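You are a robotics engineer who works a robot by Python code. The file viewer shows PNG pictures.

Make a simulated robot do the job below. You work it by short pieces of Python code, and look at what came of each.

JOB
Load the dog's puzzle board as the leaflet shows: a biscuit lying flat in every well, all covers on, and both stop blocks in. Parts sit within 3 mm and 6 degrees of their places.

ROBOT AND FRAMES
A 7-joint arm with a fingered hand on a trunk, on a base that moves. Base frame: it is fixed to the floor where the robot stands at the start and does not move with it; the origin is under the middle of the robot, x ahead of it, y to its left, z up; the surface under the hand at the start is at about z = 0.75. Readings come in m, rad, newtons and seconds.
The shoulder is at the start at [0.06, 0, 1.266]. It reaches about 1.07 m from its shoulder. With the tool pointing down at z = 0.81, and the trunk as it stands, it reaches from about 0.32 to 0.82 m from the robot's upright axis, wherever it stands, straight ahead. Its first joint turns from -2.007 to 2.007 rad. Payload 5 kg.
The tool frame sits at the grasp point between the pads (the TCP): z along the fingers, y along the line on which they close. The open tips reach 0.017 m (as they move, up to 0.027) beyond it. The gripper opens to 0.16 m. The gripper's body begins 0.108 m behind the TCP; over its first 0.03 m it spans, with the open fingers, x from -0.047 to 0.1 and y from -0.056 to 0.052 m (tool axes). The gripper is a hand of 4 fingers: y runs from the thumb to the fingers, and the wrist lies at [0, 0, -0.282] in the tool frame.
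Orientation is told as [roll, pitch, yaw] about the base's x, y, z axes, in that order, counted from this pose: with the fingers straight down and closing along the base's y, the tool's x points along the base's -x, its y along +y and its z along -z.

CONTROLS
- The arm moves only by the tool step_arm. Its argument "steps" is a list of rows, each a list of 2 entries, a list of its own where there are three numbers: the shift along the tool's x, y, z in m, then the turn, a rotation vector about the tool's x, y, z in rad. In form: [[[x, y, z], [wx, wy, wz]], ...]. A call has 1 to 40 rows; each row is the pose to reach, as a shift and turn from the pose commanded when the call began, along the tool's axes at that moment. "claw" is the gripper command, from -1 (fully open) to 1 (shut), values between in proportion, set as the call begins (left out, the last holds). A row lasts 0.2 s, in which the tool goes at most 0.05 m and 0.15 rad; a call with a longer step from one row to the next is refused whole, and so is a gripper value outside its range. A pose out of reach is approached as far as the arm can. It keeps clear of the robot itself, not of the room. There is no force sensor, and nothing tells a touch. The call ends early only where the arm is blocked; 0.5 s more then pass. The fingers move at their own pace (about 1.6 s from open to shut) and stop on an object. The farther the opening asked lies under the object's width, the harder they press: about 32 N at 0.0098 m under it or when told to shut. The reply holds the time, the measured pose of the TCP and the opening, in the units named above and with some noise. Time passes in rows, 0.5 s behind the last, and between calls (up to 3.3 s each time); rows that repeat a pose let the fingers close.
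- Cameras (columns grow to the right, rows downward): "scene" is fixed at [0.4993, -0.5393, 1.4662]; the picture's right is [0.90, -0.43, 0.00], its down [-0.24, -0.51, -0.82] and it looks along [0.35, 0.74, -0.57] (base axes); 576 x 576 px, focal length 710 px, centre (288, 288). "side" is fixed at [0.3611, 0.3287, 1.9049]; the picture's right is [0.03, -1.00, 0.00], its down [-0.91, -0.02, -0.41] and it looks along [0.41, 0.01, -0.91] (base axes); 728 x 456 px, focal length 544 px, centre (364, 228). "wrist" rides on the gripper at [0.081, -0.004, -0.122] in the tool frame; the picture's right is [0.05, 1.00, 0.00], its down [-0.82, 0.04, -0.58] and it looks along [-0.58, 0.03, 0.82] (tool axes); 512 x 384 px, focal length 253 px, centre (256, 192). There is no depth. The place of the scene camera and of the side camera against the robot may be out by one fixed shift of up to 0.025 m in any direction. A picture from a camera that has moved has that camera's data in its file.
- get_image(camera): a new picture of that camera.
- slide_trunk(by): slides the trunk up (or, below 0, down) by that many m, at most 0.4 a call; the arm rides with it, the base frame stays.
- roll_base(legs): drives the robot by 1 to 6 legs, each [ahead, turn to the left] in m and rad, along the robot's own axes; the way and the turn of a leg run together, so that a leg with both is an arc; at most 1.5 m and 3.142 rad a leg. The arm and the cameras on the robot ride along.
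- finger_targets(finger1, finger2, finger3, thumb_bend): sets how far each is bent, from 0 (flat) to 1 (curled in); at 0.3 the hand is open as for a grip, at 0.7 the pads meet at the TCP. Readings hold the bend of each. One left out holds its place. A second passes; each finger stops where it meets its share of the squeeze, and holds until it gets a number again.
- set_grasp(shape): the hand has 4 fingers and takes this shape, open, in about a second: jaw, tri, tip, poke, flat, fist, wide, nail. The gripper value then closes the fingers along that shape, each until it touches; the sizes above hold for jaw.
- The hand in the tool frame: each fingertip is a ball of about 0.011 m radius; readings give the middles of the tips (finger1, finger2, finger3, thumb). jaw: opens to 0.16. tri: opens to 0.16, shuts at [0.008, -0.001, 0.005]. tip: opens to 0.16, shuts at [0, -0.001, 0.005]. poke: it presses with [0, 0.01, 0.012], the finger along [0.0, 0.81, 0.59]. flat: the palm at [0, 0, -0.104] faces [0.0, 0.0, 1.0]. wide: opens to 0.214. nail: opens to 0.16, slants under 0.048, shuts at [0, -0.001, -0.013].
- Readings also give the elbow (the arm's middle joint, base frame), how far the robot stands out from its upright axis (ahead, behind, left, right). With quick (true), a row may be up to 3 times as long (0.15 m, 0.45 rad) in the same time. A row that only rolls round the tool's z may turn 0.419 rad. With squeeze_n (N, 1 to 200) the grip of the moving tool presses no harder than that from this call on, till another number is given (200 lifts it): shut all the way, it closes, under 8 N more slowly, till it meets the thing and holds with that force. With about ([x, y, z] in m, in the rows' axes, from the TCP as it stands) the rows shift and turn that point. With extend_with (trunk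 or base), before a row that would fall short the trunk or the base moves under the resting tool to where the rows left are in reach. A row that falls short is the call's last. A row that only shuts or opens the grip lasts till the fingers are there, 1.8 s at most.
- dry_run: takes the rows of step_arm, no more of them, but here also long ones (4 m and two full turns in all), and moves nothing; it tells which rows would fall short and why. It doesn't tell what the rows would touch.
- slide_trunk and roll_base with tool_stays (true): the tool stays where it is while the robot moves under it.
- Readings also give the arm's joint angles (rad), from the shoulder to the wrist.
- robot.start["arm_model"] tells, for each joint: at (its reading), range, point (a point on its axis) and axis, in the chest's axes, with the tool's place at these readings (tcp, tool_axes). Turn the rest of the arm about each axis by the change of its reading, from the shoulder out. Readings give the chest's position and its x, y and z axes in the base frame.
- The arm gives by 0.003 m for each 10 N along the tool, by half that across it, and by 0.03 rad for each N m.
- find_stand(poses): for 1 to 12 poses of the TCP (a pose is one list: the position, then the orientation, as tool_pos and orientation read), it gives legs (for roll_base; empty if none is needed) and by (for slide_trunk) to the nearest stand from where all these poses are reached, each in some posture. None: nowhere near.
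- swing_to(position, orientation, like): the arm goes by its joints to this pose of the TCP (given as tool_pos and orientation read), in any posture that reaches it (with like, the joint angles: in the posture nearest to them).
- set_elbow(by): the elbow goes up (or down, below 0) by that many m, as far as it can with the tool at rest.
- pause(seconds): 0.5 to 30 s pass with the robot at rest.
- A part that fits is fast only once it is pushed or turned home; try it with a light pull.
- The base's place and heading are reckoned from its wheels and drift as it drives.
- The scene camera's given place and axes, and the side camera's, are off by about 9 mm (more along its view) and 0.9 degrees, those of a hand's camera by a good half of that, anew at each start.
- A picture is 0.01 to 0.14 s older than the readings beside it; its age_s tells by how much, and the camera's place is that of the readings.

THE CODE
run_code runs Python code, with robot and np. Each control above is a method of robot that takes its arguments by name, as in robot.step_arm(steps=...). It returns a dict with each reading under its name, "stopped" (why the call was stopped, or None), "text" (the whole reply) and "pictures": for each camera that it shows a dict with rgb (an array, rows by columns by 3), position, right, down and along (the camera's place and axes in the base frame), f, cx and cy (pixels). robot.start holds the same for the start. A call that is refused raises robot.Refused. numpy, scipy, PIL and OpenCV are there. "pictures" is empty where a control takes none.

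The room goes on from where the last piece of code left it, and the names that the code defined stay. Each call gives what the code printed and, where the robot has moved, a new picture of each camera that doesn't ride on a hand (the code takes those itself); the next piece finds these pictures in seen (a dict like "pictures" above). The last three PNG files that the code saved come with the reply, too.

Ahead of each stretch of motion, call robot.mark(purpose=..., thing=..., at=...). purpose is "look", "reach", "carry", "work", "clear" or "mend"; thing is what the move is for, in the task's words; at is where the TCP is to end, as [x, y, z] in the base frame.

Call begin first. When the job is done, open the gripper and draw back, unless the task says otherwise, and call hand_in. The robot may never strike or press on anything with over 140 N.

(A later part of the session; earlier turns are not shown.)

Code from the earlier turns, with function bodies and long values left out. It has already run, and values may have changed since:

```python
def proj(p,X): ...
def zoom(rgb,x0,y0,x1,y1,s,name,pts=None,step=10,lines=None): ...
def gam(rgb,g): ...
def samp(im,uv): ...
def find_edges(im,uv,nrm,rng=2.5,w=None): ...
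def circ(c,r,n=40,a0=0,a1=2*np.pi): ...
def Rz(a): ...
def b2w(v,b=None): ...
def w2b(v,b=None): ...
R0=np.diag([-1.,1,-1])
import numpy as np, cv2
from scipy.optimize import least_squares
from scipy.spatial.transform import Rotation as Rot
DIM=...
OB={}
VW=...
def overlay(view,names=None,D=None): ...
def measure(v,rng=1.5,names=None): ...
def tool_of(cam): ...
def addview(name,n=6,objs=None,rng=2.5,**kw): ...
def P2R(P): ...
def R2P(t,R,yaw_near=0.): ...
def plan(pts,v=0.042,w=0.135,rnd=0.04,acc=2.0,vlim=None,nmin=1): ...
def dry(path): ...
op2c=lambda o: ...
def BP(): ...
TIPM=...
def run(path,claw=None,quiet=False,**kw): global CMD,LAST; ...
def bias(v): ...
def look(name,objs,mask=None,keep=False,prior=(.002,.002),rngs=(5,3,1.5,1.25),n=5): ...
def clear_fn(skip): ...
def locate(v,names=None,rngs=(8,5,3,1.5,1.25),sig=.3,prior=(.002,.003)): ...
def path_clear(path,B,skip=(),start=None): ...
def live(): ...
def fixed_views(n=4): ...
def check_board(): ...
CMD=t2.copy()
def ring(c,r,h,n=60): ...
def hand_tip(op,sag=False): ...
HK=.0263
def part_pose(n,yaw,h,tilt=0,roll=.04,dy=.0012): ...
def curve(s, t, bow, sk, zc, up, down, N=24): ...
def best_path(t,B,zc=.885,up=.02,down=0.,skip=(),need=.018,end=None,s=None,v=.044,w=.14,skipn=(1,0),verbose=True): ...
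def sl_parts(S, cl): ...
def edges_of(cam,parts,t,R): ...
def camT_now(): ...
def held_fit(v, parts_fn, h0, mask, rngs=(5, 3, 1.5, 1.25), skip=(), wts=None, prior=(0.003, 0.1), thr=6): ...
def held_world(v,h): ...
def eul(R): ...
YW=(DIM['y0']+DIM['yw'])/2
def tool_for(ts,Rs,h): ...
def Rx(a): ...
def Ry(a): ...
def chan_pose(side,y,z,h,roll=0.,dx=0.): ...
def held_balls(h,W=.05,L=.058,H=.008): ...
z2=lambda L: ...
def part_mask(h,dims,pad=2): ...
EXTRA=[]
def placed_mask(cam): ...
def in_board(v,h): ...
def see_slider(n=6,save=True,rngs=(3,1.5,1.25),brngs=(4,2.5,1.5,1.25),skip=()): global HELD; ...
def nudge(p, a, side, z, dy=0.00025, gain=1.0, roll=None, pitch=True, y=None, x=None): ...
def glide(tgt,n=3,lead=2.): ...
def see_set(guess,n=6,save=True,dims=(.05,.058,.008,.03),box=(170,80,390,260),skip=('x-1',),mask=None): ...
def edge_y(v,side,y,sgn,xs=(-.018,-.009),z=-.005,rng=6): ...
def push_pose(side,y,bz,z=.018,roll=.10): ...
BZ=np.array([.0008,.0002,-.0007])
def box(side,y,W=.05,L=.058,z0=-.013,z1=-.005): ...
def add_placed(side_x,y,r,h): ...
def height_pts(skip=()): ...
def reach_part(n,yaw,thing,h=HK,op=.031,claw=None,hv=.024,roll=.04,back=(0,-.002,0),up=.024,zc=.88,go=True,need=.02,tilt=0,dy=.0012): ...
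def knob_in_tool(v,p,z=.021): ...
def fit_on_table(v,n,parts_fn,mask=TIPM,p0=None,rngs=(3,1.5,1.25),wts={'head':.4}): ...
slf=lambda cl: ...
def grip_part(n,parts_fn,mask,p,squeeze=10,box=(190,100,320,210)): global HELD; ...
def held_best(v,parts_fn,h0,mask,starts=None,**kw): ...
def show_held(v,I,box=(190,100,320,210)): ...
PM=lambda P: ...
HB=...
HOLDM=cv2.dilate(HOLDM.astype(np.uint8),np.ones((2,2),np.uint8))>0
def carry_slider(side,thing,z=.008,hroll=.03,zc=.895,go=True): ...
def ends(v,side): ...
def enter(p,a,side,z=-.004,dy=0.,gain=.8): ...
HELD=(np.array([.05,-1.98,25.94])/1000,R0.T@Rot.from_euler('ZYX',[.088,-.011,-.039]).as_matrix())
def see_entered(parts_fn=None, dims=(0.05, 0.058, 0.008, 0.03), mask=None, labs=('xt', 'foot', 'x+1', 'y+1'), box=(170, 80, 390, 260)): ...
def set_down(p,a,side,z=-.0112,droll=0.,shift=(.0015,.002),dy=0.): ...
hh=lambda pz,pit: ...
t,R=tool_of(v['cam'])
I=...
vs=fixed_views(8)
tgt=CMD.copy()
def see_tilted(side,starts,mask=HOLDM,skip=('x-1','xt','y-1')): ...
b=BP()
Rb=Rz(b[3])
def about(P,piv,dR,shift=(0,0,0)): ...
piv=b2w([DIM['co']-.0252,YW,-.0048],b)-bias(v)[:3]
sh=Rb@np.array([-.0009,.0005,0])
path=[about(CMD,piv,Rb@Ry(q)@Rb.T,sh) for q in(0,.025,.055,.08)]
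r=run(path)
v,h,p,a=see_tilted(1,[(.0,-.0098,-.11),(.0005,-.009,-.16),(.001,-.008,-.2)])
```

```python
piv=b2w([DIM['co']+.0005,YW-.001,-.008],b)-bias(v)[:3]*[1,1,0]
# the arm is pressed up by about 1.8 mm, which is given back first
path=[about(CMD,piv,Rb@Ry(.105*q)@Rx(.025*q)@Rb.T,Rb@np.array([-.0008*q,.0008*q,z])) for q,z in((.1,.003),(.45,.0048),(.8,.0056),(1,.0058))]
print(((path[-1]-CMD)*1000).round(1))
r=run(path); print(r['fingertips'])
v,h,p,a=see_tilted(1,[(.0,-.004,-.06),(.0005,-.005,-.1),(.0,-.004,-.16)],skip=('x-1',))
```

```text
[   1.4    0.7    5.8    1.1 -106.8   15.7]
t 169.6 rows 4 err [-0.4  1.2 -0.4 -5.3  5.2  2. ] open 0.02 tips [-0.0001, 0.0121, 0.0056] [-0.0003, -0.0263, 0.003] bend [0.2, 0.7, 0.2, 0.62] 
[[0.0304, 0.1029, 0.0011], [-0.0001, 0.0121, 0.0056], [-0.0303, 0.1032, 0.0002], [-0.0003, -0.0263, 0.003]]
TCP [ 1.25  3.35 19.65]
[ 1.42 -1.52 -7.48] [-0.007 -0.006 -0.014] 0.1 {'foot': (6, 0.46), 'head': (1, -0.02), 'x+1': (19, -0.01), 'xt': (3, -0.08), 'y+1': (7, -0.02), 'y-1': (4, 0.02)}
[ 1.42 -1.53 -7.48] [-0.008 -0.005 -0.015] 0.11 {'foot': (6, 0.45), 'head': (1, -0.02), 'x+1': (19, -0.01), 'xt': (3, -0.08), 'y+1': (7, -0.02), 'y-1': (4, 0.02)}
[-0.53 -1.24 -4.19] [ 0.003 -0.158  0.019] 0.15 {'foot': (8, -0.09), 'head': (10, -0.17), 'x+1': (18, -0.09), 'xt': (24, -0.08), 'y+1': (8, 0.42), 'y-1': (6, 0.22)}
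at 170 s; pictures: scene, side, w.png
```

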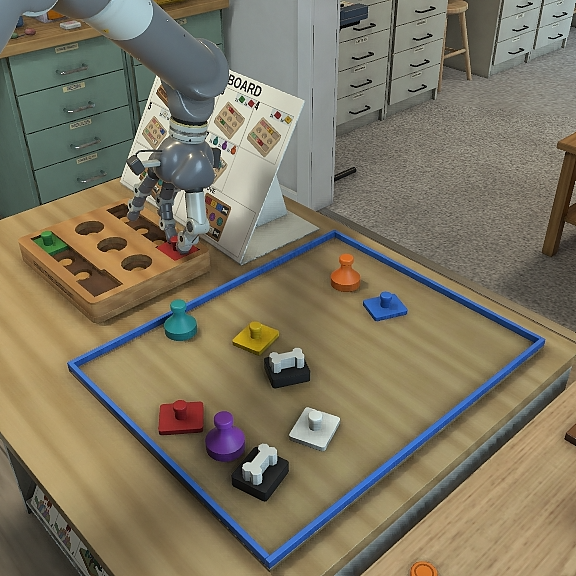

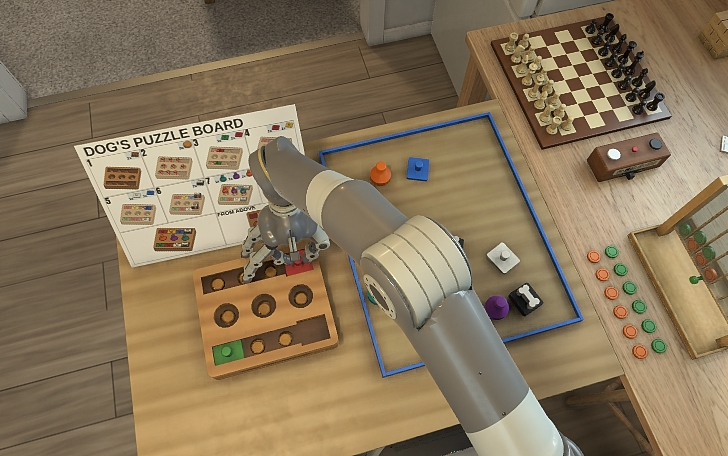

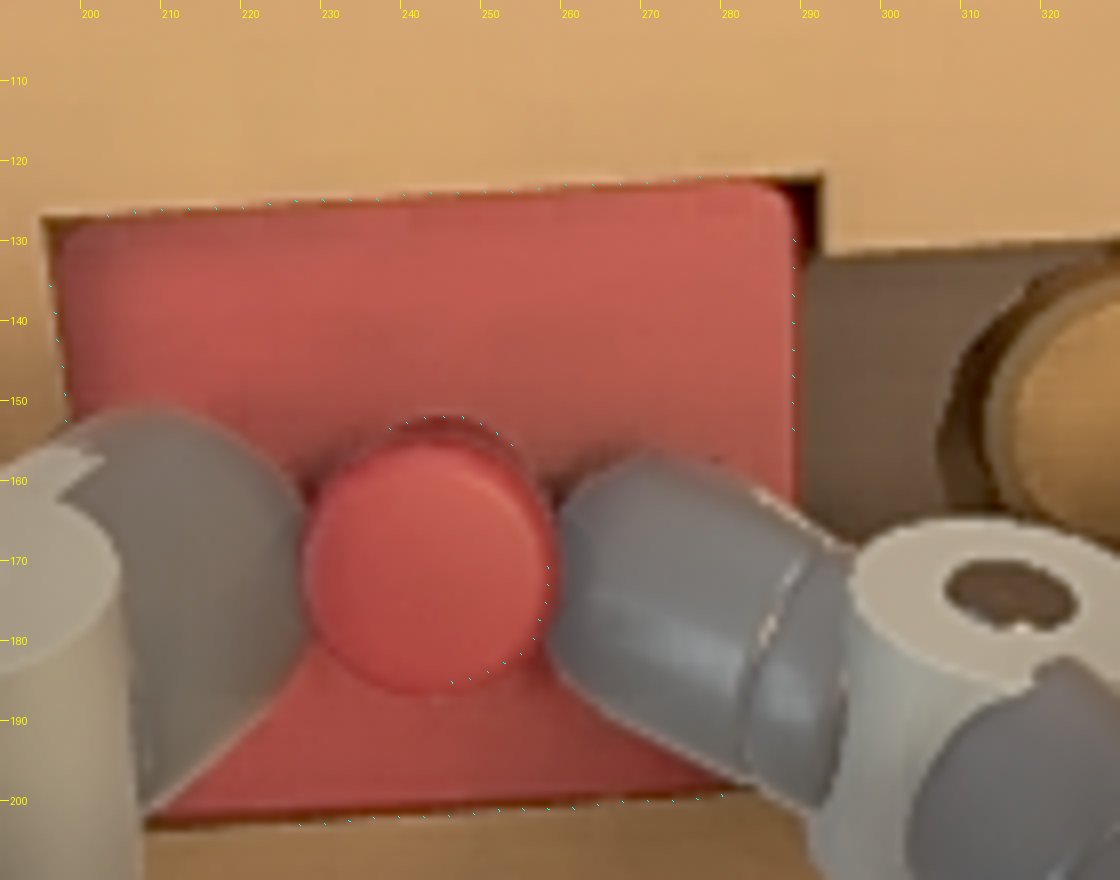

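```python
def fit_col(v,h0,wv,mask=HOLDM,skip=('x-1','xt','y-1'),rngs=(2,1.5,1.25),prior=(.002,.1)):
    c=camT_now(); t0,Rr=h0; x=np.zeros(6); pose=lambda x:(t0+x[:3],Rot.from_rotvec(x[3:]).as_matrix()@Rr)
    parts={k:p for k,p in slf(Rr.T@(c['position']-t0)).items() if k not in skip}
    for rng in rngs:
        uv,n,lab=edges_of(c,parts,*pose(x)); e,m=find_edges(v['im'],uv,n,rng); e2,m2=find_edges(v['im'],uv,n,rng,w=wv); k=~np.isin(lab,['head','foot']); e[k]=e2[k]; m[k]=m2[k]
        ok=(m>5)&~mask[e[:,1].astype(int),e[:,0].astype(int)]
        s=least_squares(lambda y:np.r_[((edges_of(c,parts,*pose(y))[0]-e)*n).sum(1)[ok],y[:3]/prior[0]*.25,y[3:]/prior[1]*.25],x,loss='cauchy',f_scale=.3,x_scale=1e-3); x=s.x
    return pose(x),dict(e=e[ok],res=np.median(np.abs(s.fun[:-6])),by={str(k):(int((lab[ok]==k).sum()),round(float(np.median(s.fun[:-6][lab[ok]==k])),2)) for k in np.unique(lab[ok])})
t,R=tool_of(v['cam']); hh=lambda px,pz,pit:(R.T@(b2w([DIM['co']+px,YW-.001,pz],b)-t),R.T@Rz(b[3])@Ry(pit))
for s_ in[(0,-.005,-.08),(0,-.0055,-.06),(0,-.0045,-.1),(.0003,-.006,-.1)]:
  for sk in(('x-1','xt','y-1'),('x-1',)):
    h,I=fit_col(v,hh(*s_),[-.9,0,0],skip=sk); p,a=in_board(v,h); print(((p-[DIM['co'],YW,0])*1000).round(2),a.round(3),I['res'].round(2),I['by'])
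zoom(gam(v['rgb'],.7),190,100,330,210,8,'w.png',step=10,lines=[[q,q+.15] for q in I['e']])
vs=fixed_views(8); zoom(gam(vs[0]['rgb'],.7),145,225,215,275,12,'s2.png',step=0)
```

```text
[-0.51 -1.39 -7.01] [-0.011 -0.085 -0.008] 0.05 {'foot': (8, -0.0), 'x+1': (14, 0.01), 'y+1': (8, 0.01)}
[ 0.87 -0.76 -9.97] [-0.012 -0.123  0.016] 0.11 {'foot': (9, -0.11), 'head': (6, -0.01), 'x+1': (16, -0.0), 'xt': (7, 0.16), 'y+1': (8, -0.04), 'y-1': (5, -0.01)}
[-0.05 -0.85 -8.03] [ 0.003 -0.107  0.04 ] 0.08 {'foot': (8, 0.07), 'head': (8, 0.03), 'x+1': (16, 0.01), 'y+1': (8, -0.03)}
[ 0.76 -0.67 -9.81] [-0.01  -0.116  0.039] 0.14 {'foot': (9, -0.23), 'head': (11, -0.01), 'x+1': (16, -0.01), 'xt': (4, 0.2), 'y+1': (8, -0.01), 'y-1': (5, 0.05)}
[-0.46 -1.92 -7.11] [-0.041 -0.088 -0.091] 0.06 {'foot': (9, 0.04), 'head': (4, 0.01), 'x+1': (16, 0.02), 'y+1': (8, -0.08)}
[ 0.82 -0.64 -9.89] [-0.009 -0.116  0.041] 0.14 {'foot': (9, -0.27), 'head': (11, 0.01), 'x+1': (14, -0.03), 'xt': (7, 0.18), 'y+1': (8, -0.01), 'y-1': (5, 0.02)}
[ 0.12 -0.81 -8.41] [ 0.001 -0.113  0.037] 0.08 {'foot': (8, 0.08), 'head': (12, 0.05), 'x+1': (15, 0.01), 'y+1': (8, -0.04)}
[ 0.85 -0.62 -9.95] [-0.007 -0.118  0.04 ] 0.12 {'foot': (9, -0.24), 'head': (11, 0.04), 'x+1': (16, -0.02), 'xt': (7, 0.21), 'y+1': (8, -0.03), 'y-1': (5, -0.01)}
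at 170 s; pictures: w.png, s2.png
```

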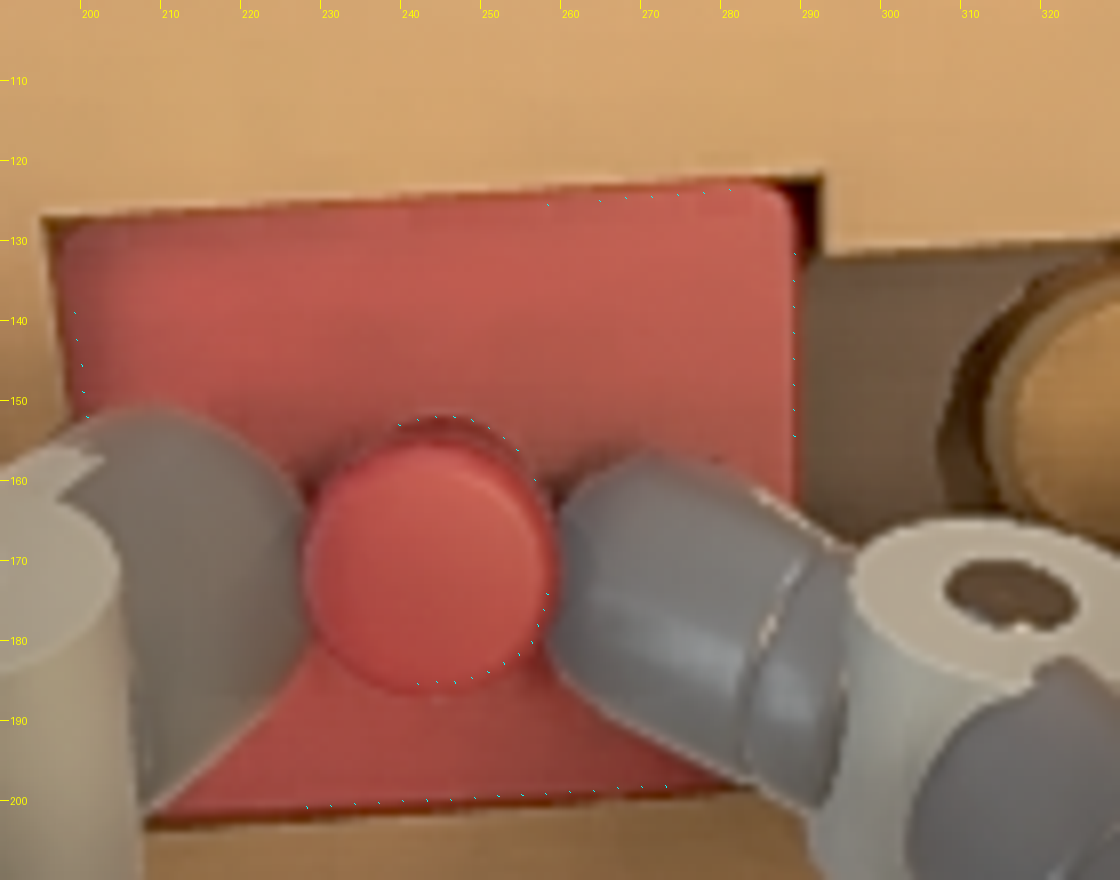

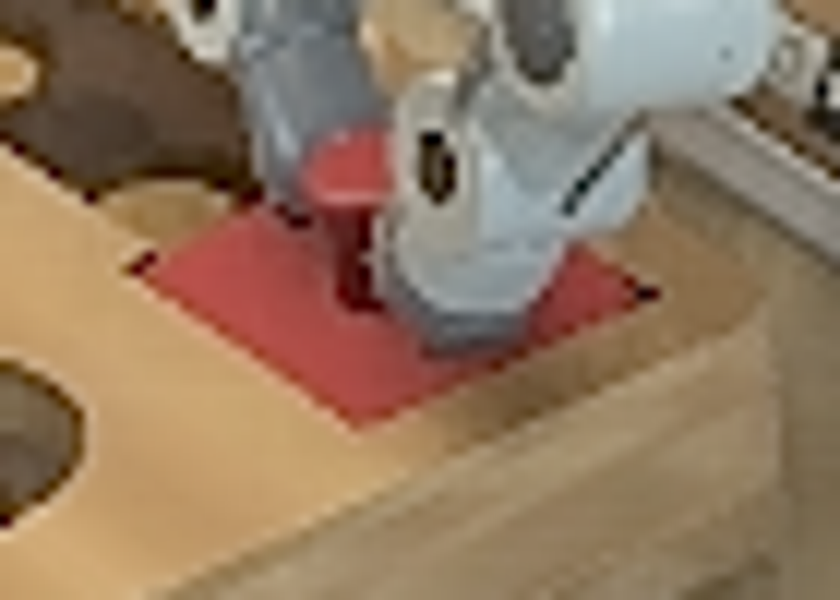

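```python
tgt=CMD.copy(); tgt[2]-=.0026
r=run(glide(tgt,2,lead=1))
tgt=CMD.copy(); tgt[2]+=.0005
r=run([tgt,tgt],claw=op2c(.030))
def see_flat(side):
    v=addview('H',n=6,objs=['board'],sr=.004,sp=.001); VW.pop('H'); b=BP(); t,R=tool_of(v['cam'])
    v['mask']=HB|TIPM|part_mask((R.T@(b2w([side*DIM['co'],YW,-.013],b)-t),R.T@Rz(b[3])),(.05,.058,.008,.03),1)|placed_mask(v['cam']); locate(v,rngs=(4,2.5,1.5,1.25),prior=(.003,.004))
    print('TCP',((w2b(tool_of(v['cam'])[0],b)-[side*DIM['co'],YW,0])*1000).round(1),'bias',(bias(v)*1000).round(1))
    X=[[side*DIM['co']+x,YW+y,-.005] for x,y in[(.025,q) for q in np.linspace(-.024,.024,9)]+[(q,s*.029) for q in np.linspace(-.02,.02,7) for s in(-1,1)]]+list(circ([side*DIM['co'],YW,.0165],.0083,20)[0])
    zoom(gam(v['rgb'],.7),190,100,330,210,8,'w.png',step=0,lines=[[q,q+.2] for q in proj(v['cam'],b2w(X,b))]); return v
v=see_flat(1)
```

```text
t 170.3 rows 2 err [-0.3  0.7  1.9 -5.3  3.2  2. ] open 0.0188 tips [-0.0001, 0.0121, 0.0056] [-0.0003, -0.0263, 0.0038] bend [0.17, 0.7, 0.18, 0.62] 
t 171.6 rows 2 err [-0.7  1.   1.4 -5.3  3.2  2. ] open 0.03 tips [-0.0009, 0.0202, 0.0058] [-0.0004, -0.03, 0.0028] bend [0.15, 0.65, 0.15, 0.61] 
TCP [ 1.1  3.8 18.2] bias [ 0.2  0.4  0.7 -3.7  6.5  0.2]
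at 172 s; pictures: scene, side, w.png
```

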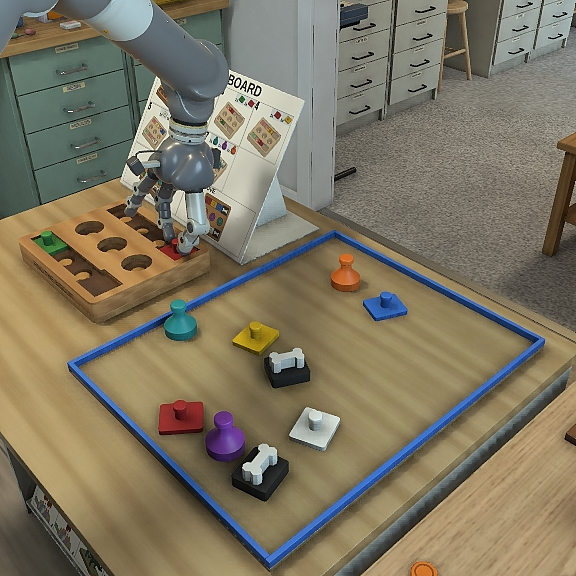

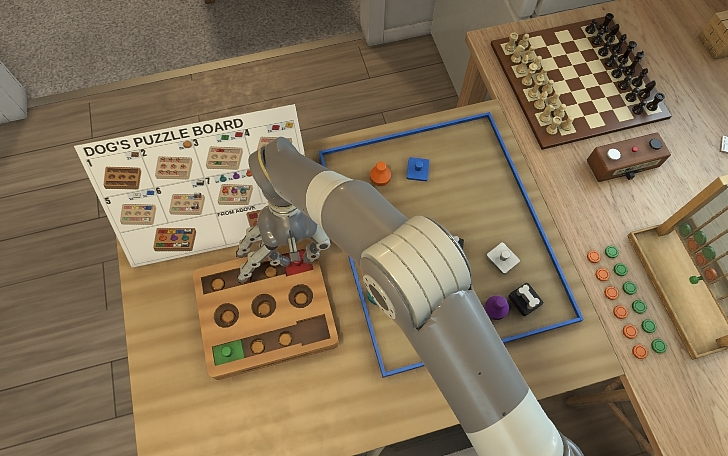

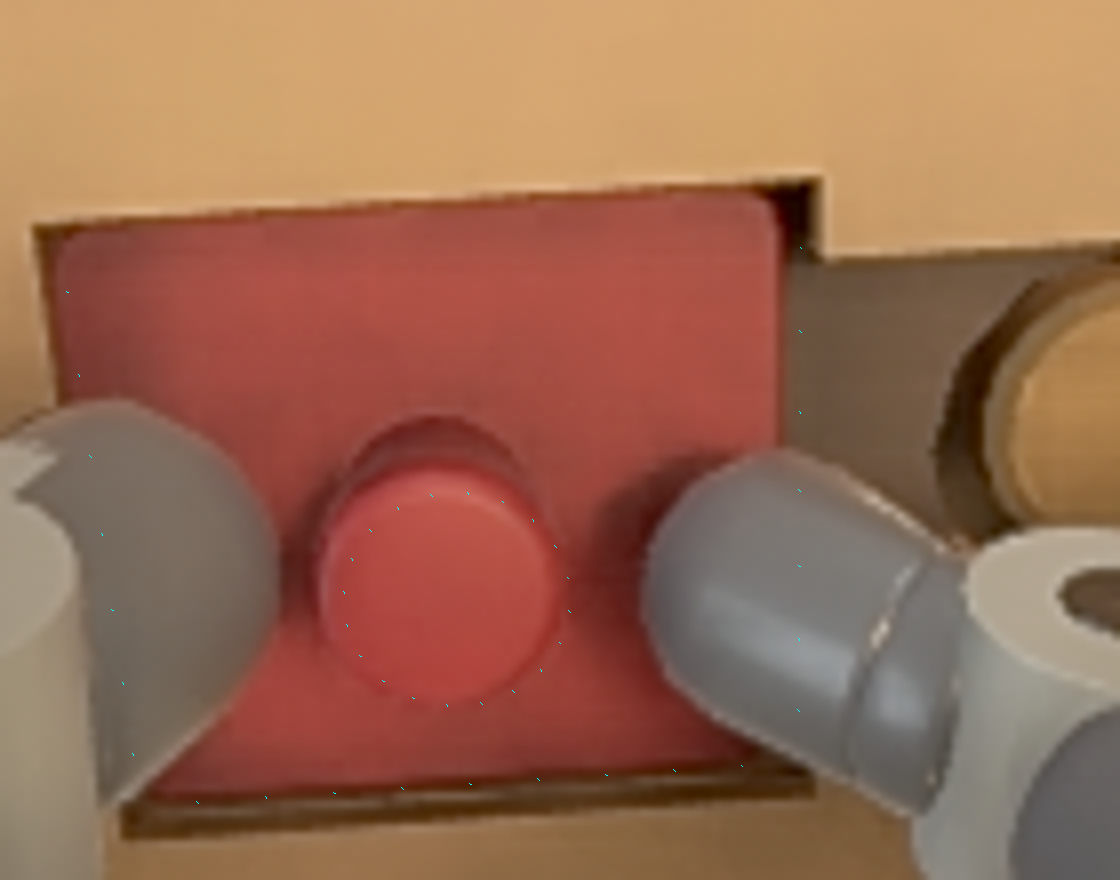

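```python
b=BP(); xs=np.arange(.019,.029,.00025)
pr=np.array([[samp(np.asarray(v['rgb'],float),proj(v['cam'],b2w([DIM['co']+x,YW+y,0],b))[None])[0] for x in xs] for y in np.linspace(-.018,.018,25)]).mean(0)
for x,q in zip(xs,pr): print(round(x*1000,2),q.round())
cl=w2b(v['cam']['position'],b); print('view slope',(DIM['co']+.026-cl[0])/cl[2])
def push_path(side,y,bz,z=.018,over=0.):
    tgt=push_pose(side,y+over,bz,z=z); s=CMD.copy()
    first=push_pose(side,YW+.012,bz,z=max(.0172,z-.001),roll=.06); L=y-YW; first[3:5]=s[3:5]+(tgt-s)[3:5]*min(1,.03/L)
    return plan([s,first,tgt],v=.024,w=.1,acc=3,rnd=.004,vlim=lambda P,s,L:.006 if s<.012 else (.0025 if L-s<.004 else (.008 if L-s<.012 else 1)))
def push(side,y,thing,bz=BZ,over=0.):
    path=push_path(side,y,bz,over=over); print(len(path),(np.diff(w2b(np.vstack([CMD,path])[:,:3],BP())[:,1])*1000).round(1))
    robot.mark(purpose='work',thing=thing,at=path[-1][:3].round(4).tolist()); run(path)
    EXTRA.append(box(side,y,.02,.02,-.005,.017)); add_placed(side*DIM['co'],y,.0095,.017); return see_pushed(side,y)
def see_pushed(side,y):
    v=addview('H',n=6,objs=['board'],sr=.004,sp=.001); VW.pop('H')
    v['mask']=HB|TIPM|placed_mask(v['cam']); d,e,k=locate(v,rngs=(4,2.5,1.5,1.25),prior=(.003,.004)); print('TCP',(w2b(tool_of(v['cam'])[0],BP())*1000).round(1),round(e,2),k)
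    ys,m=edge_y(v,side,y-.029,-1,xs=(-.017,-.011),rng=3); print('slider middle at',round((np.median(ys)+.0287)*1000,1),'wanted',y*1000,(ys*1000).round(1),m.round())
    zoom(gam(v['rgb'],.8),130,80,390,260,4,'w.png',step=0,lines=[[q,q+.25] for q in measure(v,1.25)['board'][1]]); check_board(); return v
pp=push_path(1,.0872,BZ); print(pp.round(3)); print(path_clear(pp[2:],[q for q in hand_tip(.031) if abs(q[0][1])>.04],start=pp[1]))
```

```text
19.0 [107.  32.  26.]
19.25 [105.  32.  25.]
19.5 [104.  31.  25.]
19.75 [103.  31.  25.]
20.0 [102.  31.  25.]
20.25 [101.  31.  25.]
20.5 [99. 31. 25.]
20.75 [98. 31. 24.]
21.0 [95. 30. 24.]
21.25 [92. 29. 22.]
21.5 [87. 27. 20.]
21.75 [80. 25. 17.]
22.0 [73. 22. 13.]
22.25 [66. 20.  9.]
22.5 [61. 19.  8.]
22.75 [59. 21.  8.]
23.0 [59. 26. 11.]
23.25 [61. 31. 16.]
23.5 [64. 36. 20.]
23.75 [64. 38. 21.]
24.0 [62. 37. 20.]
24.25 [59. 34. 17.]
24.5 [55. 30. 13.]
24.75 [53. 28. 10.]
25.0 [52. 27.  8.]
25.25 [55. 28.  8.]
25.5 [60. 32. 11.]
25.75 [69. 40. 17.]
26.0 [81. 50. 25.]
26.25 [93. 60. 34.]
26.5 [104.  69.  41.]
26.75 [111.  75.  45.]
27.0 [114.  77.  46.]
27.25 [116.  77.  46.]
27.5 [116.  77.  44.]
27.75 [116.  76.  43.]
28.0 [115.  76.  42.]
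28.25 [115.  75.  42.]
28.5 [115.  75.  42.]
28.75 [115.  75.  42.]
29.0 [115.  75.  42.]
view slope 0.4955555222899533
[[ 0.771  0.476  0.84   0.214 -0.194  0.045]
 [ 0.769  0.481  0.84   0.22  -0.18   0.054]
 [ 0.764  0.495  0.841  0.229 -0.159  0.063]
 [ 0.757  0.517  0.841  0.239 -0.135  0.068]
 [ 0.751  0.538  0.841  0.249 -0.111  0.074]
 [ 0.744  0.56   0.841  0.259 -0.087  0.08 ]
 [ 0.737  0.582  0.841  0.27  -0.063  0.085]
 [ 0.73   0.604  0.841  0.28  -0.039  0.091]
 [ 0.724  0.624  0.841  0.289 -0.017  0.096]
 [ 0.722  0.633  0.841  0.294 -0.007  0.098]
 [ 0.72   0.637  0.841  0.296 -0.003  0.099]
 [ 0.72   0.64   0.841  0.297  0.     0.1  ]]
(0.0226, 'board', 0)
at 172 s; pictures: none, as the robot has not moved
```

```python
v=push(1,.0872,'red slider',bz=np.array([.0005,.0001,-.0002]))
```

```text
12 [ 5.   5.7 15.  22.5 22.9 22.9 22.9 22.9 20.4 10.   4.2  2.4]
t 174.5 rows 12 err [-0.8  1.9 -0.4 -3.6 -4.  -2. ] open 0.0293 tips [-0.0004, 0.0256, 0.0071] [0.0005, -0.0276, 0.0041] bend [0.02, 0.62, 0.03, 0.62] 
TCP [75.6 93.  19. ] 0.21 74
slider middle at 87.6 wanted 87.2 [59.  58.9 58.9 58.9 59.  58.9 58.9 58.8] [11. 11. 12. 13. 13. 15. 16. 16.]
board moved by [ 0.1  0.1 -0.9] (np.float64(0.07217966490318331), 436)
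at 174 s; pictures: scene, side, w.png
```

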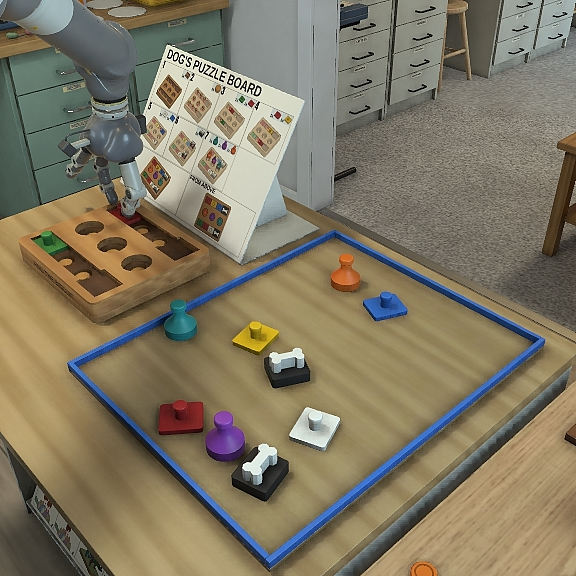

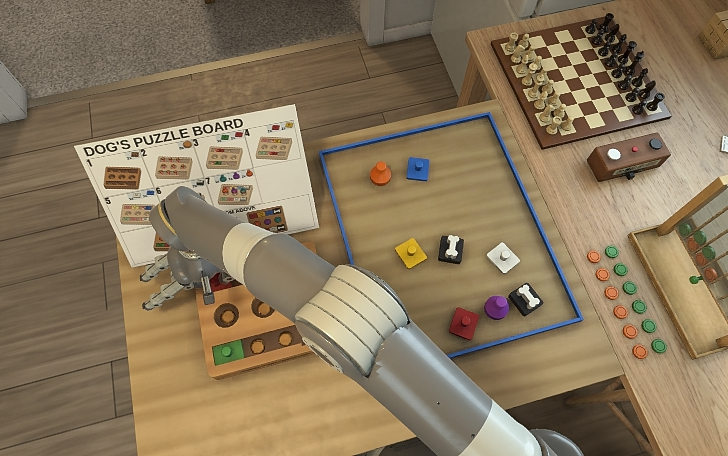

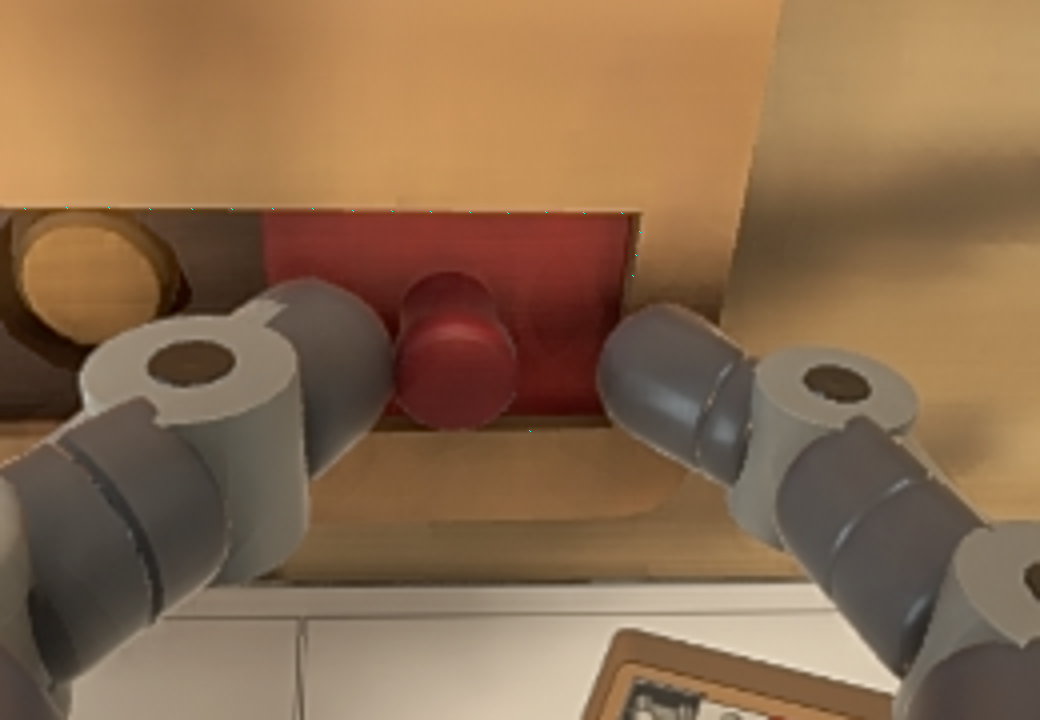

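```python
def yaw_table(n,yaws,h=HK,op=.031,roll=.04):
    f=clear_fn((n,))
    for yaw in yaws:
        g=part_pose(n,yaw,h,roll=roll); print(round(yaw,2),[(round(d*1000,1),str(q)) for d,q in(f(g[:3],P2R(g),[b for b in hand_tip(op,s) if b[0][2]<-.005 or b[0][1]>.06]) for s in(False,True))])
print(OB['redN']['p']); yaw_table('redN',np.arange(1.05,1.42,.05))
g,path=reach_part('redN',1.22,'red slider',go=False)
```

```text
[0.65797687 0.11084775 1.21743438]
1.05 [(np.float64(21.2), 'purple'), (np.float64(6.4), 'tray')]
1.1 [(np.float64(23.4), 'purple'), (np.float64(4.2), 'tray')]
1.15 [(np.float64(24.7), 'tray'), (np.float64(3.2), 'tray')]
1.2 [(np.float64(23.9), 'tray'), (np.float64(3.5), 'tray')]
1.25 [(np.float64(23.1), 'tray'), (np.float64(3.2), 'tray')]
1.3 [(np.float64(22.4), 'tray'), (np.float64(3.8), 'tray')]
1.35 [(np.float64(21.7), 'tray'), (np.float64(5.4), 'tray')]
1.4 [(np.float64(21.2), 'tray'), (np.float64(7.5), 'tray')]
bow 0 skew 0 clear 0.0217 teal rows 15
whole way (0.0118, 'placed', 0) every row is in reach
at 174 s; pictures: scene, side
```

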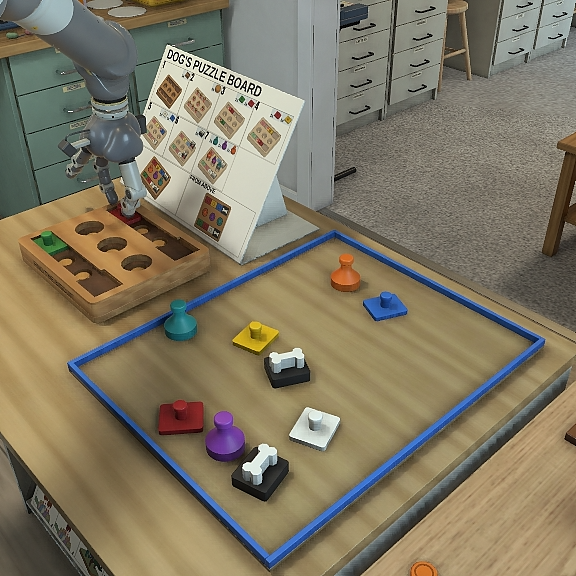

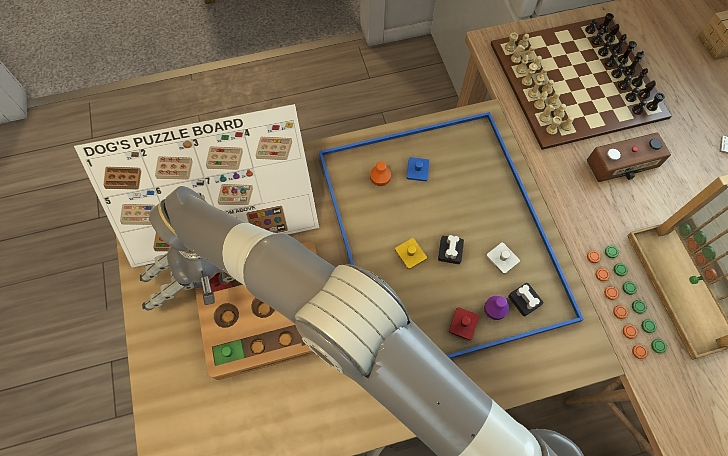

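```python
def take_slider(n,yaw,thing,**kw):
    g,path=reach_part(n,yaw,thing,dy=.002,**kw)
    v=look('Wx',[o for o in live() if o!=n],TIPM); p2=fit_on_table(v,n,slf,rngs=(4,2.5,1.5,1.25)); knob_in_tool(v,p2)
    zoom(v['rgb'],0,0,512,384,2,'f.png',step=0,lines=[[p,p+.3] for p in overlay(v,live())])
    assert np.linalg.norm((p2-OB[n]['p'])[:2])<.003
    OB[n]['p']=p2; g=part_pose(n,yaw,HK,dy=.002); bz=bias(v); tgt=g.copy(); tgt[:3]-=bz[:3]*[.5,.5,.5]
    run(glide(tgt,4))
    v=look('Wx',[o for o in live() if o!=n],TIPM); p2=fit_on_table(v,n,slf); k=knob_in_tool(v,p2)
    zoom(gam(v['rgb'],.8),150,80,370,260,4,'w.png',step=0); return v,p2,k
v,p2,k=take_slider('redN',1.2,'red slider')
```

```text
bow 0 skew 0 clear 0.0218 teal rows 15
whole way (0.0118, 'placed', 0) every row is in reach
t 178.0 rows 15 err [ 0.5 -0.2 -2.2  0.   1.   2. ] open 0.0292 tips [-0.0004, 0.0256, 0.0071] [0.0005, -0.0276, 0.0041] bend [0.02, 0.62, 0.02, 0.63] 
Wx fit [ 0.5  0.5  0.3 -1.5 -0.6 -0.8] 0.25 122 bias [ 0.7 -0.6 -2.   0.3  2.4 -0.2]
redN off by [-0.1 -0.7  4.1] res 0.1 122
knob in tool [ 0.4 -2.4 27.3] h 48.3
t 179.0 rows 4 err [-0.2  0.6 -1.1 -5.   2.   0. ] open 0.0292 tips [-0.0004, 0.0256, 0.0071] [0.0006, -0.0268, 0.0029] bend [0.02, 0.62, 0.02, 0.62] 
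Wx fit [ 1.  -1.4  0.5 -0.2  0.1  0.7] 0.22 80 bias [-0.  -0.2 -0.6  0.3  2.  -2.8]
redN off by [-0.1  0.1  5.6] res 0.11 112
knob in tool [-0.  -2.4  5.6] h 26.7
at 179 s; pictures: scene, side, f.png, w.png
```

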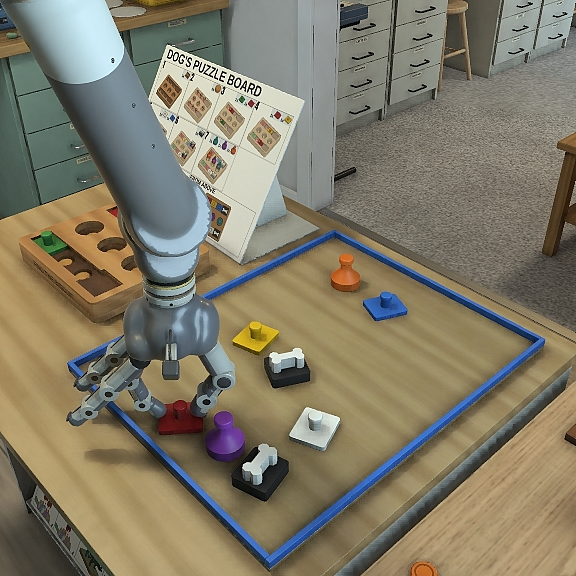

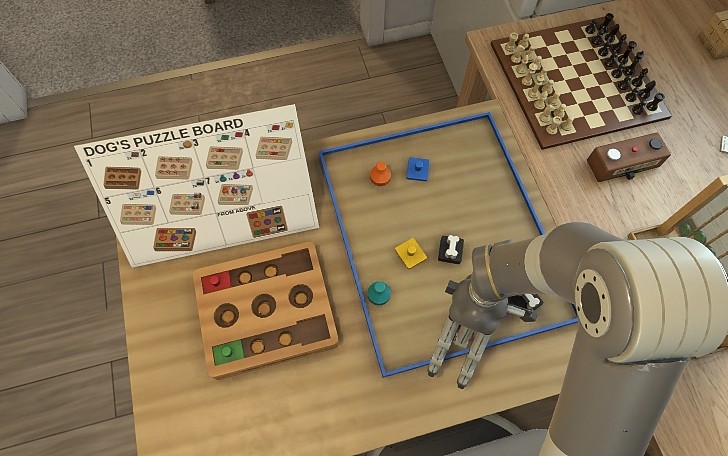

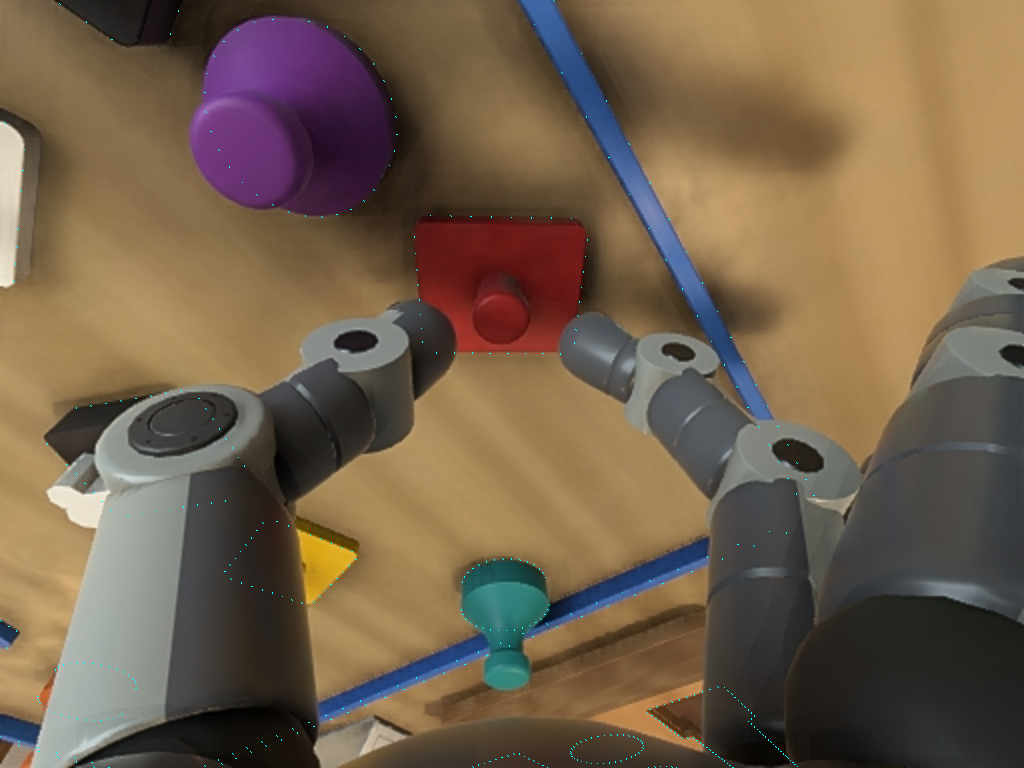

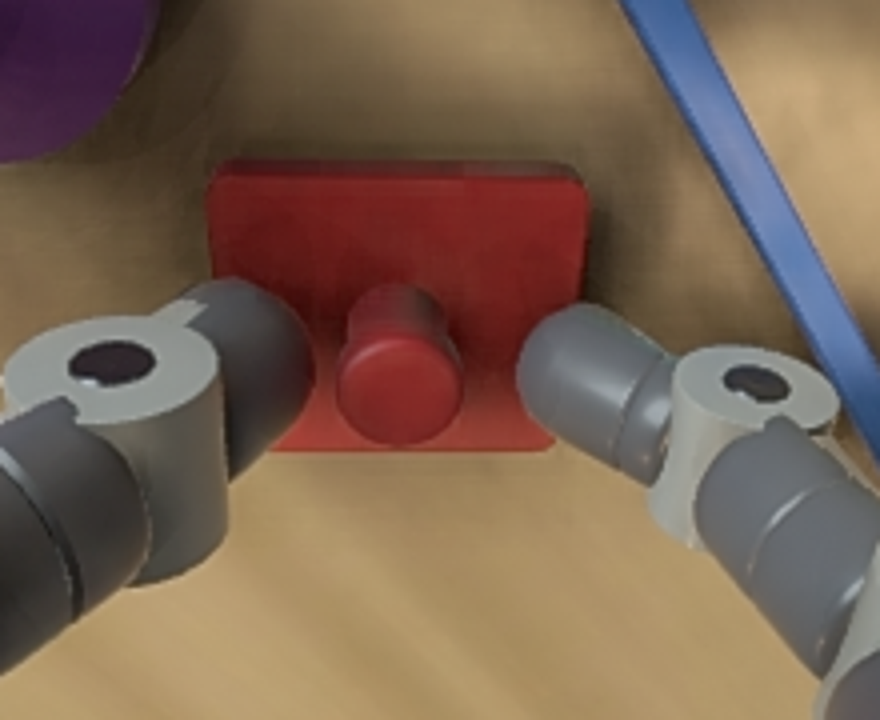

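```python
pb,_=check_board(); OB['board']['p']=pb
def grip_part(n,parts_fn,mask,p,squeeze=10,box=(190,100,320,210)):
    global HELD
    r=run([CMD,CMD],claw=1,squeeze_n=squeeze)
    v=look('Wx',[o for o in live() if o!=n],TIPM,n=6); t,R=tool_of(v['cam']); h0=(R.T@(np.r_[p[:2],DIM['zt']]-t),R.T@Rz(p[2]))
    if h0[1][0,0]>0: h0=(h0[0],h0[1]@Rz(np.pi))
    h,I=held_best(v,parts_fn,h0,mask); HELD=h; tw,Rw=held_world(v,h)
    print('held',(h[0]*1000).round(2),eul(R0@h[1]).round(3),'moved',((tw-np.r_[p[:2],DIM['zt']])*1000).round(1),eul(Rw).round(3),'res',round(I['res'],2),I['n'])
    show_held(v,I,box); return v
def chan_pose(side,y,z,h,roll=0.,dx=0.,pitch=0.):
    b=BP(); return tool_for(b2w([side*DIM['co']+dx,y,z],b),Rz(b[3])@Ry(pitch)@Rx(roll),h)
PIT=-.06
def carry_slider(side,thing,z=.008,hroll=.035,zc=.895,go=True):
    ro=eul(R0@HELD[1])[2]; hov=chan_pose(side,YW,z,HELD,roll=float(np.clip(ro+hroll,-.02,.06)) if ro<.06 else ro,pitch=PIT,dx=.0003); hov[:3]-=[.0004,.0005,0]
    B=hand_tip(.018,True)+held_balls(HELD)
    path=best_path(hov,B,zc=zc,up=.03,down=.012,need=.02,end=.005,skipn=(1,1)); path=np.vstack([path[:-1],path[-1]+[0,0,.0025,0,0,0],path[-1]])
    c=path_clear(path[1:-3],B,start=path[0]); d=dry(path).split('\n')[0]; print('hover',hov.round(4),'whole way',c,d)
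    if go:
        assert c[0]>.006 and d.startswith('every')
        robot.mark(purpose='carry',thing=thing,at=(hov[:3]-[0,0,z+.01]).round(4).tolist()); run(path)
    return path
v=grip_part('redN',slf,HOLDM,p2); OB['redN']['gone']=True; print(carry_slider(-1,'red slider',go=False).round(3))
```

```text
board moved by [ 0.1  0.1 -0.8] (np.float64(0.08019481125268084), 509)
t 180.3 rows 2 err [-0.3  0.8 -1.5 -2.   1.  -1. ] open 0.0156 tips [-0.0007, 0.0169, 0.0061] [0.0004, -0.0197, 0.0038] bend [0.11, 0.67, 0.11, 0.66] 
Wx fit [ 1.1 -1.1  0.5 -0.3 -0.6  0.2] 0.26 71 bias [ 0.2  0.3 -0.9  0.9  2.  -3.9]
held [ 0.35 -1.23 25.74] [ 0.025 -0.008 -0.024] moved [-1.7  0.8  0.6] [ 1.226 -0.011  0.012] res 0.1 98
bow 0 skew 0 clear 0.037 board rows 11
hover [0.6266 0.4227 0.8564 0.2706 0.0506 0.0363] whole way (0.0237, 'tray', 0) every row is in reach
[[0.656 0.111 0.832 1.199 0.    0.04 ]
 [0.654 0.127 0.864 1.153 0.003 0.04 ]
 [0.651 0.159 0.889 1.059 0.008 0.039]
 [0.648 0.198 0.895 0.94  0.014 0.039]
 [0.644 0.239 0.895 0.82  0.021 0.038]
 [0.64  0.279 0.895 0.699 0.027 0.038]
 [0.636 0.32  0.895 0.578 0.034 0.038]
 [0.632 0.36  0.895 0.458 0.04  0.037]
 [0.629 0.399 0.883 0.342 0.047 0.037]
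 [0.627 0.422 0.864 0.273 0.05  0.036]
 [0.627 0.423 0.859 0.271 0.051 0.036]
 [0.627 0.423 0.856 0.271 0.051 0.036]]
at 180 s; pictures: scene, side, w.png
```

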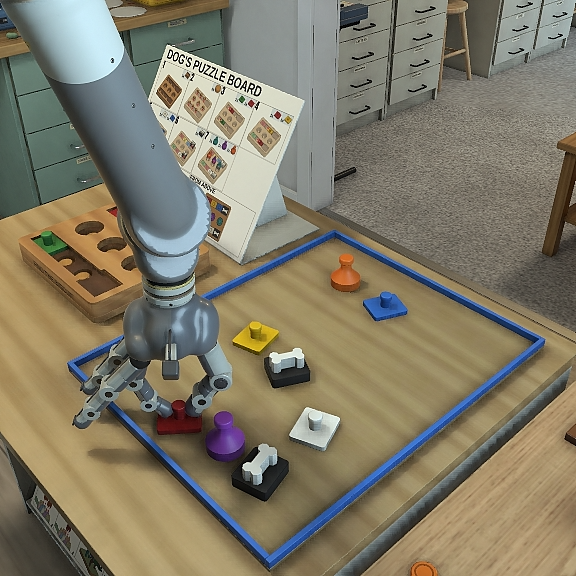

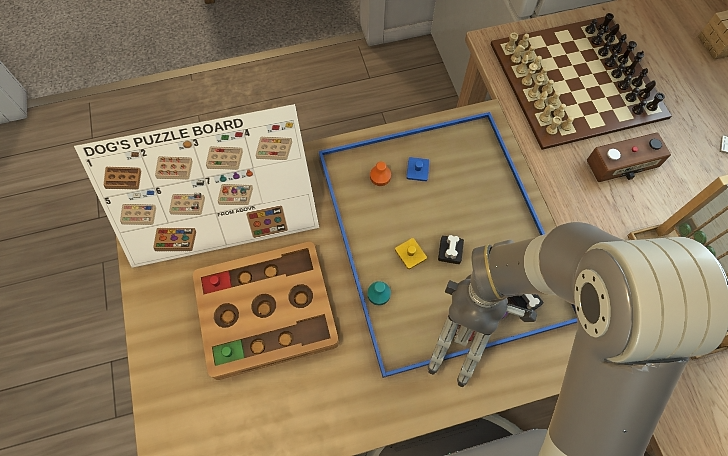

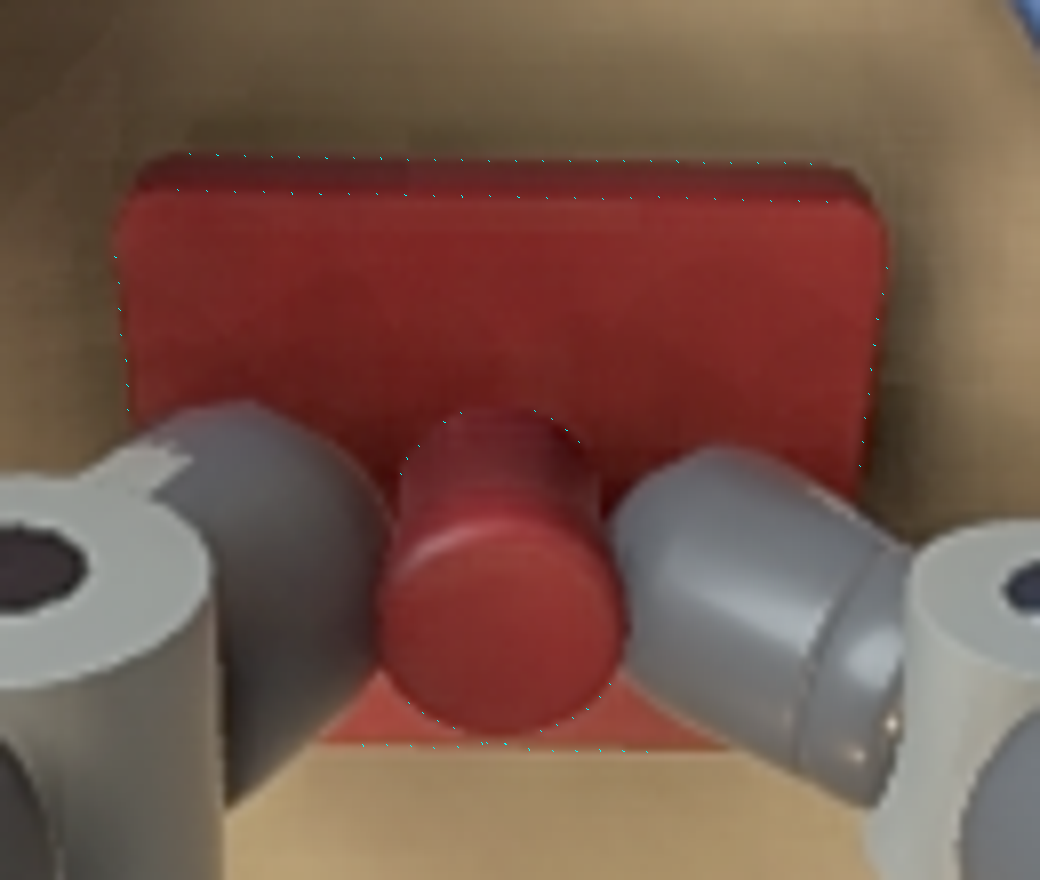

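```python
def nudge(p,a,side,z,dy=0.,dx=0.,gain=1.,roll=None,pitch=None,y=None,x=None,yg=1.):
    b=BP(); want=np.array([(side*DIM['co'] if x is None else x)+dx,(YW if y is None else y)+dy,z]); d=want-p; d[:2]*=gain
    dR=Rz(b[3])@(Rz(a[0]*(1-yg))@Ry(a[1] if pitch is None else pitch)@Rx(a[2] if roll is None else roll))@(Rz(a[0])@Ry(a[1])@Rx(a[2])).T@Rz(b[3]).T
    R=P2R(CMD); ts=CMD[:3]+R@HELD[0]+Rz(b[3])@d; R2=dR@R
    return R2P(ts-R2@HELD[0],R2,CMD[3])
carry_slider(-1,'red slider'); v,p,a=see_slider(); d=ends(v,-1)
```

```text
bow 0 skew 0 clear 0.037 board rows 11
hover [0.6266 0.4227 0.8564 0.2706 0.0506 0.0363] whole way (0.0237, 'tray', 0) every row is in reach
t 183.0 rows 12 err [-0.7  1.2  0.6 -3.6  1.4 -2.3] open 0.0155 tips [0.0002, 0.0157, 0.006] [0.0004, -0.0197, 0.0038] bend [0.22, 0.67, 0.19, 0.66] 
held [ 0.44 -0.76 25.47] [ 0.043 -0.009  0.   ] res 0.14 85 | board fit [ 0.6 -0.   0.7 -0.4 -0.6 -0.7] 0.11 125 bias [ 0.1  1.1  0.7 -2.7  2.9 -5.4]
slider from the opening [0.19 0.93 8.95] yaw,pitch,roll [ 0.0147 -0.0641  0.0289]
ends seen off by [-0.05 -0.86] 44.0 30.0
at 183 s; pictures: scene, side, w.png
```

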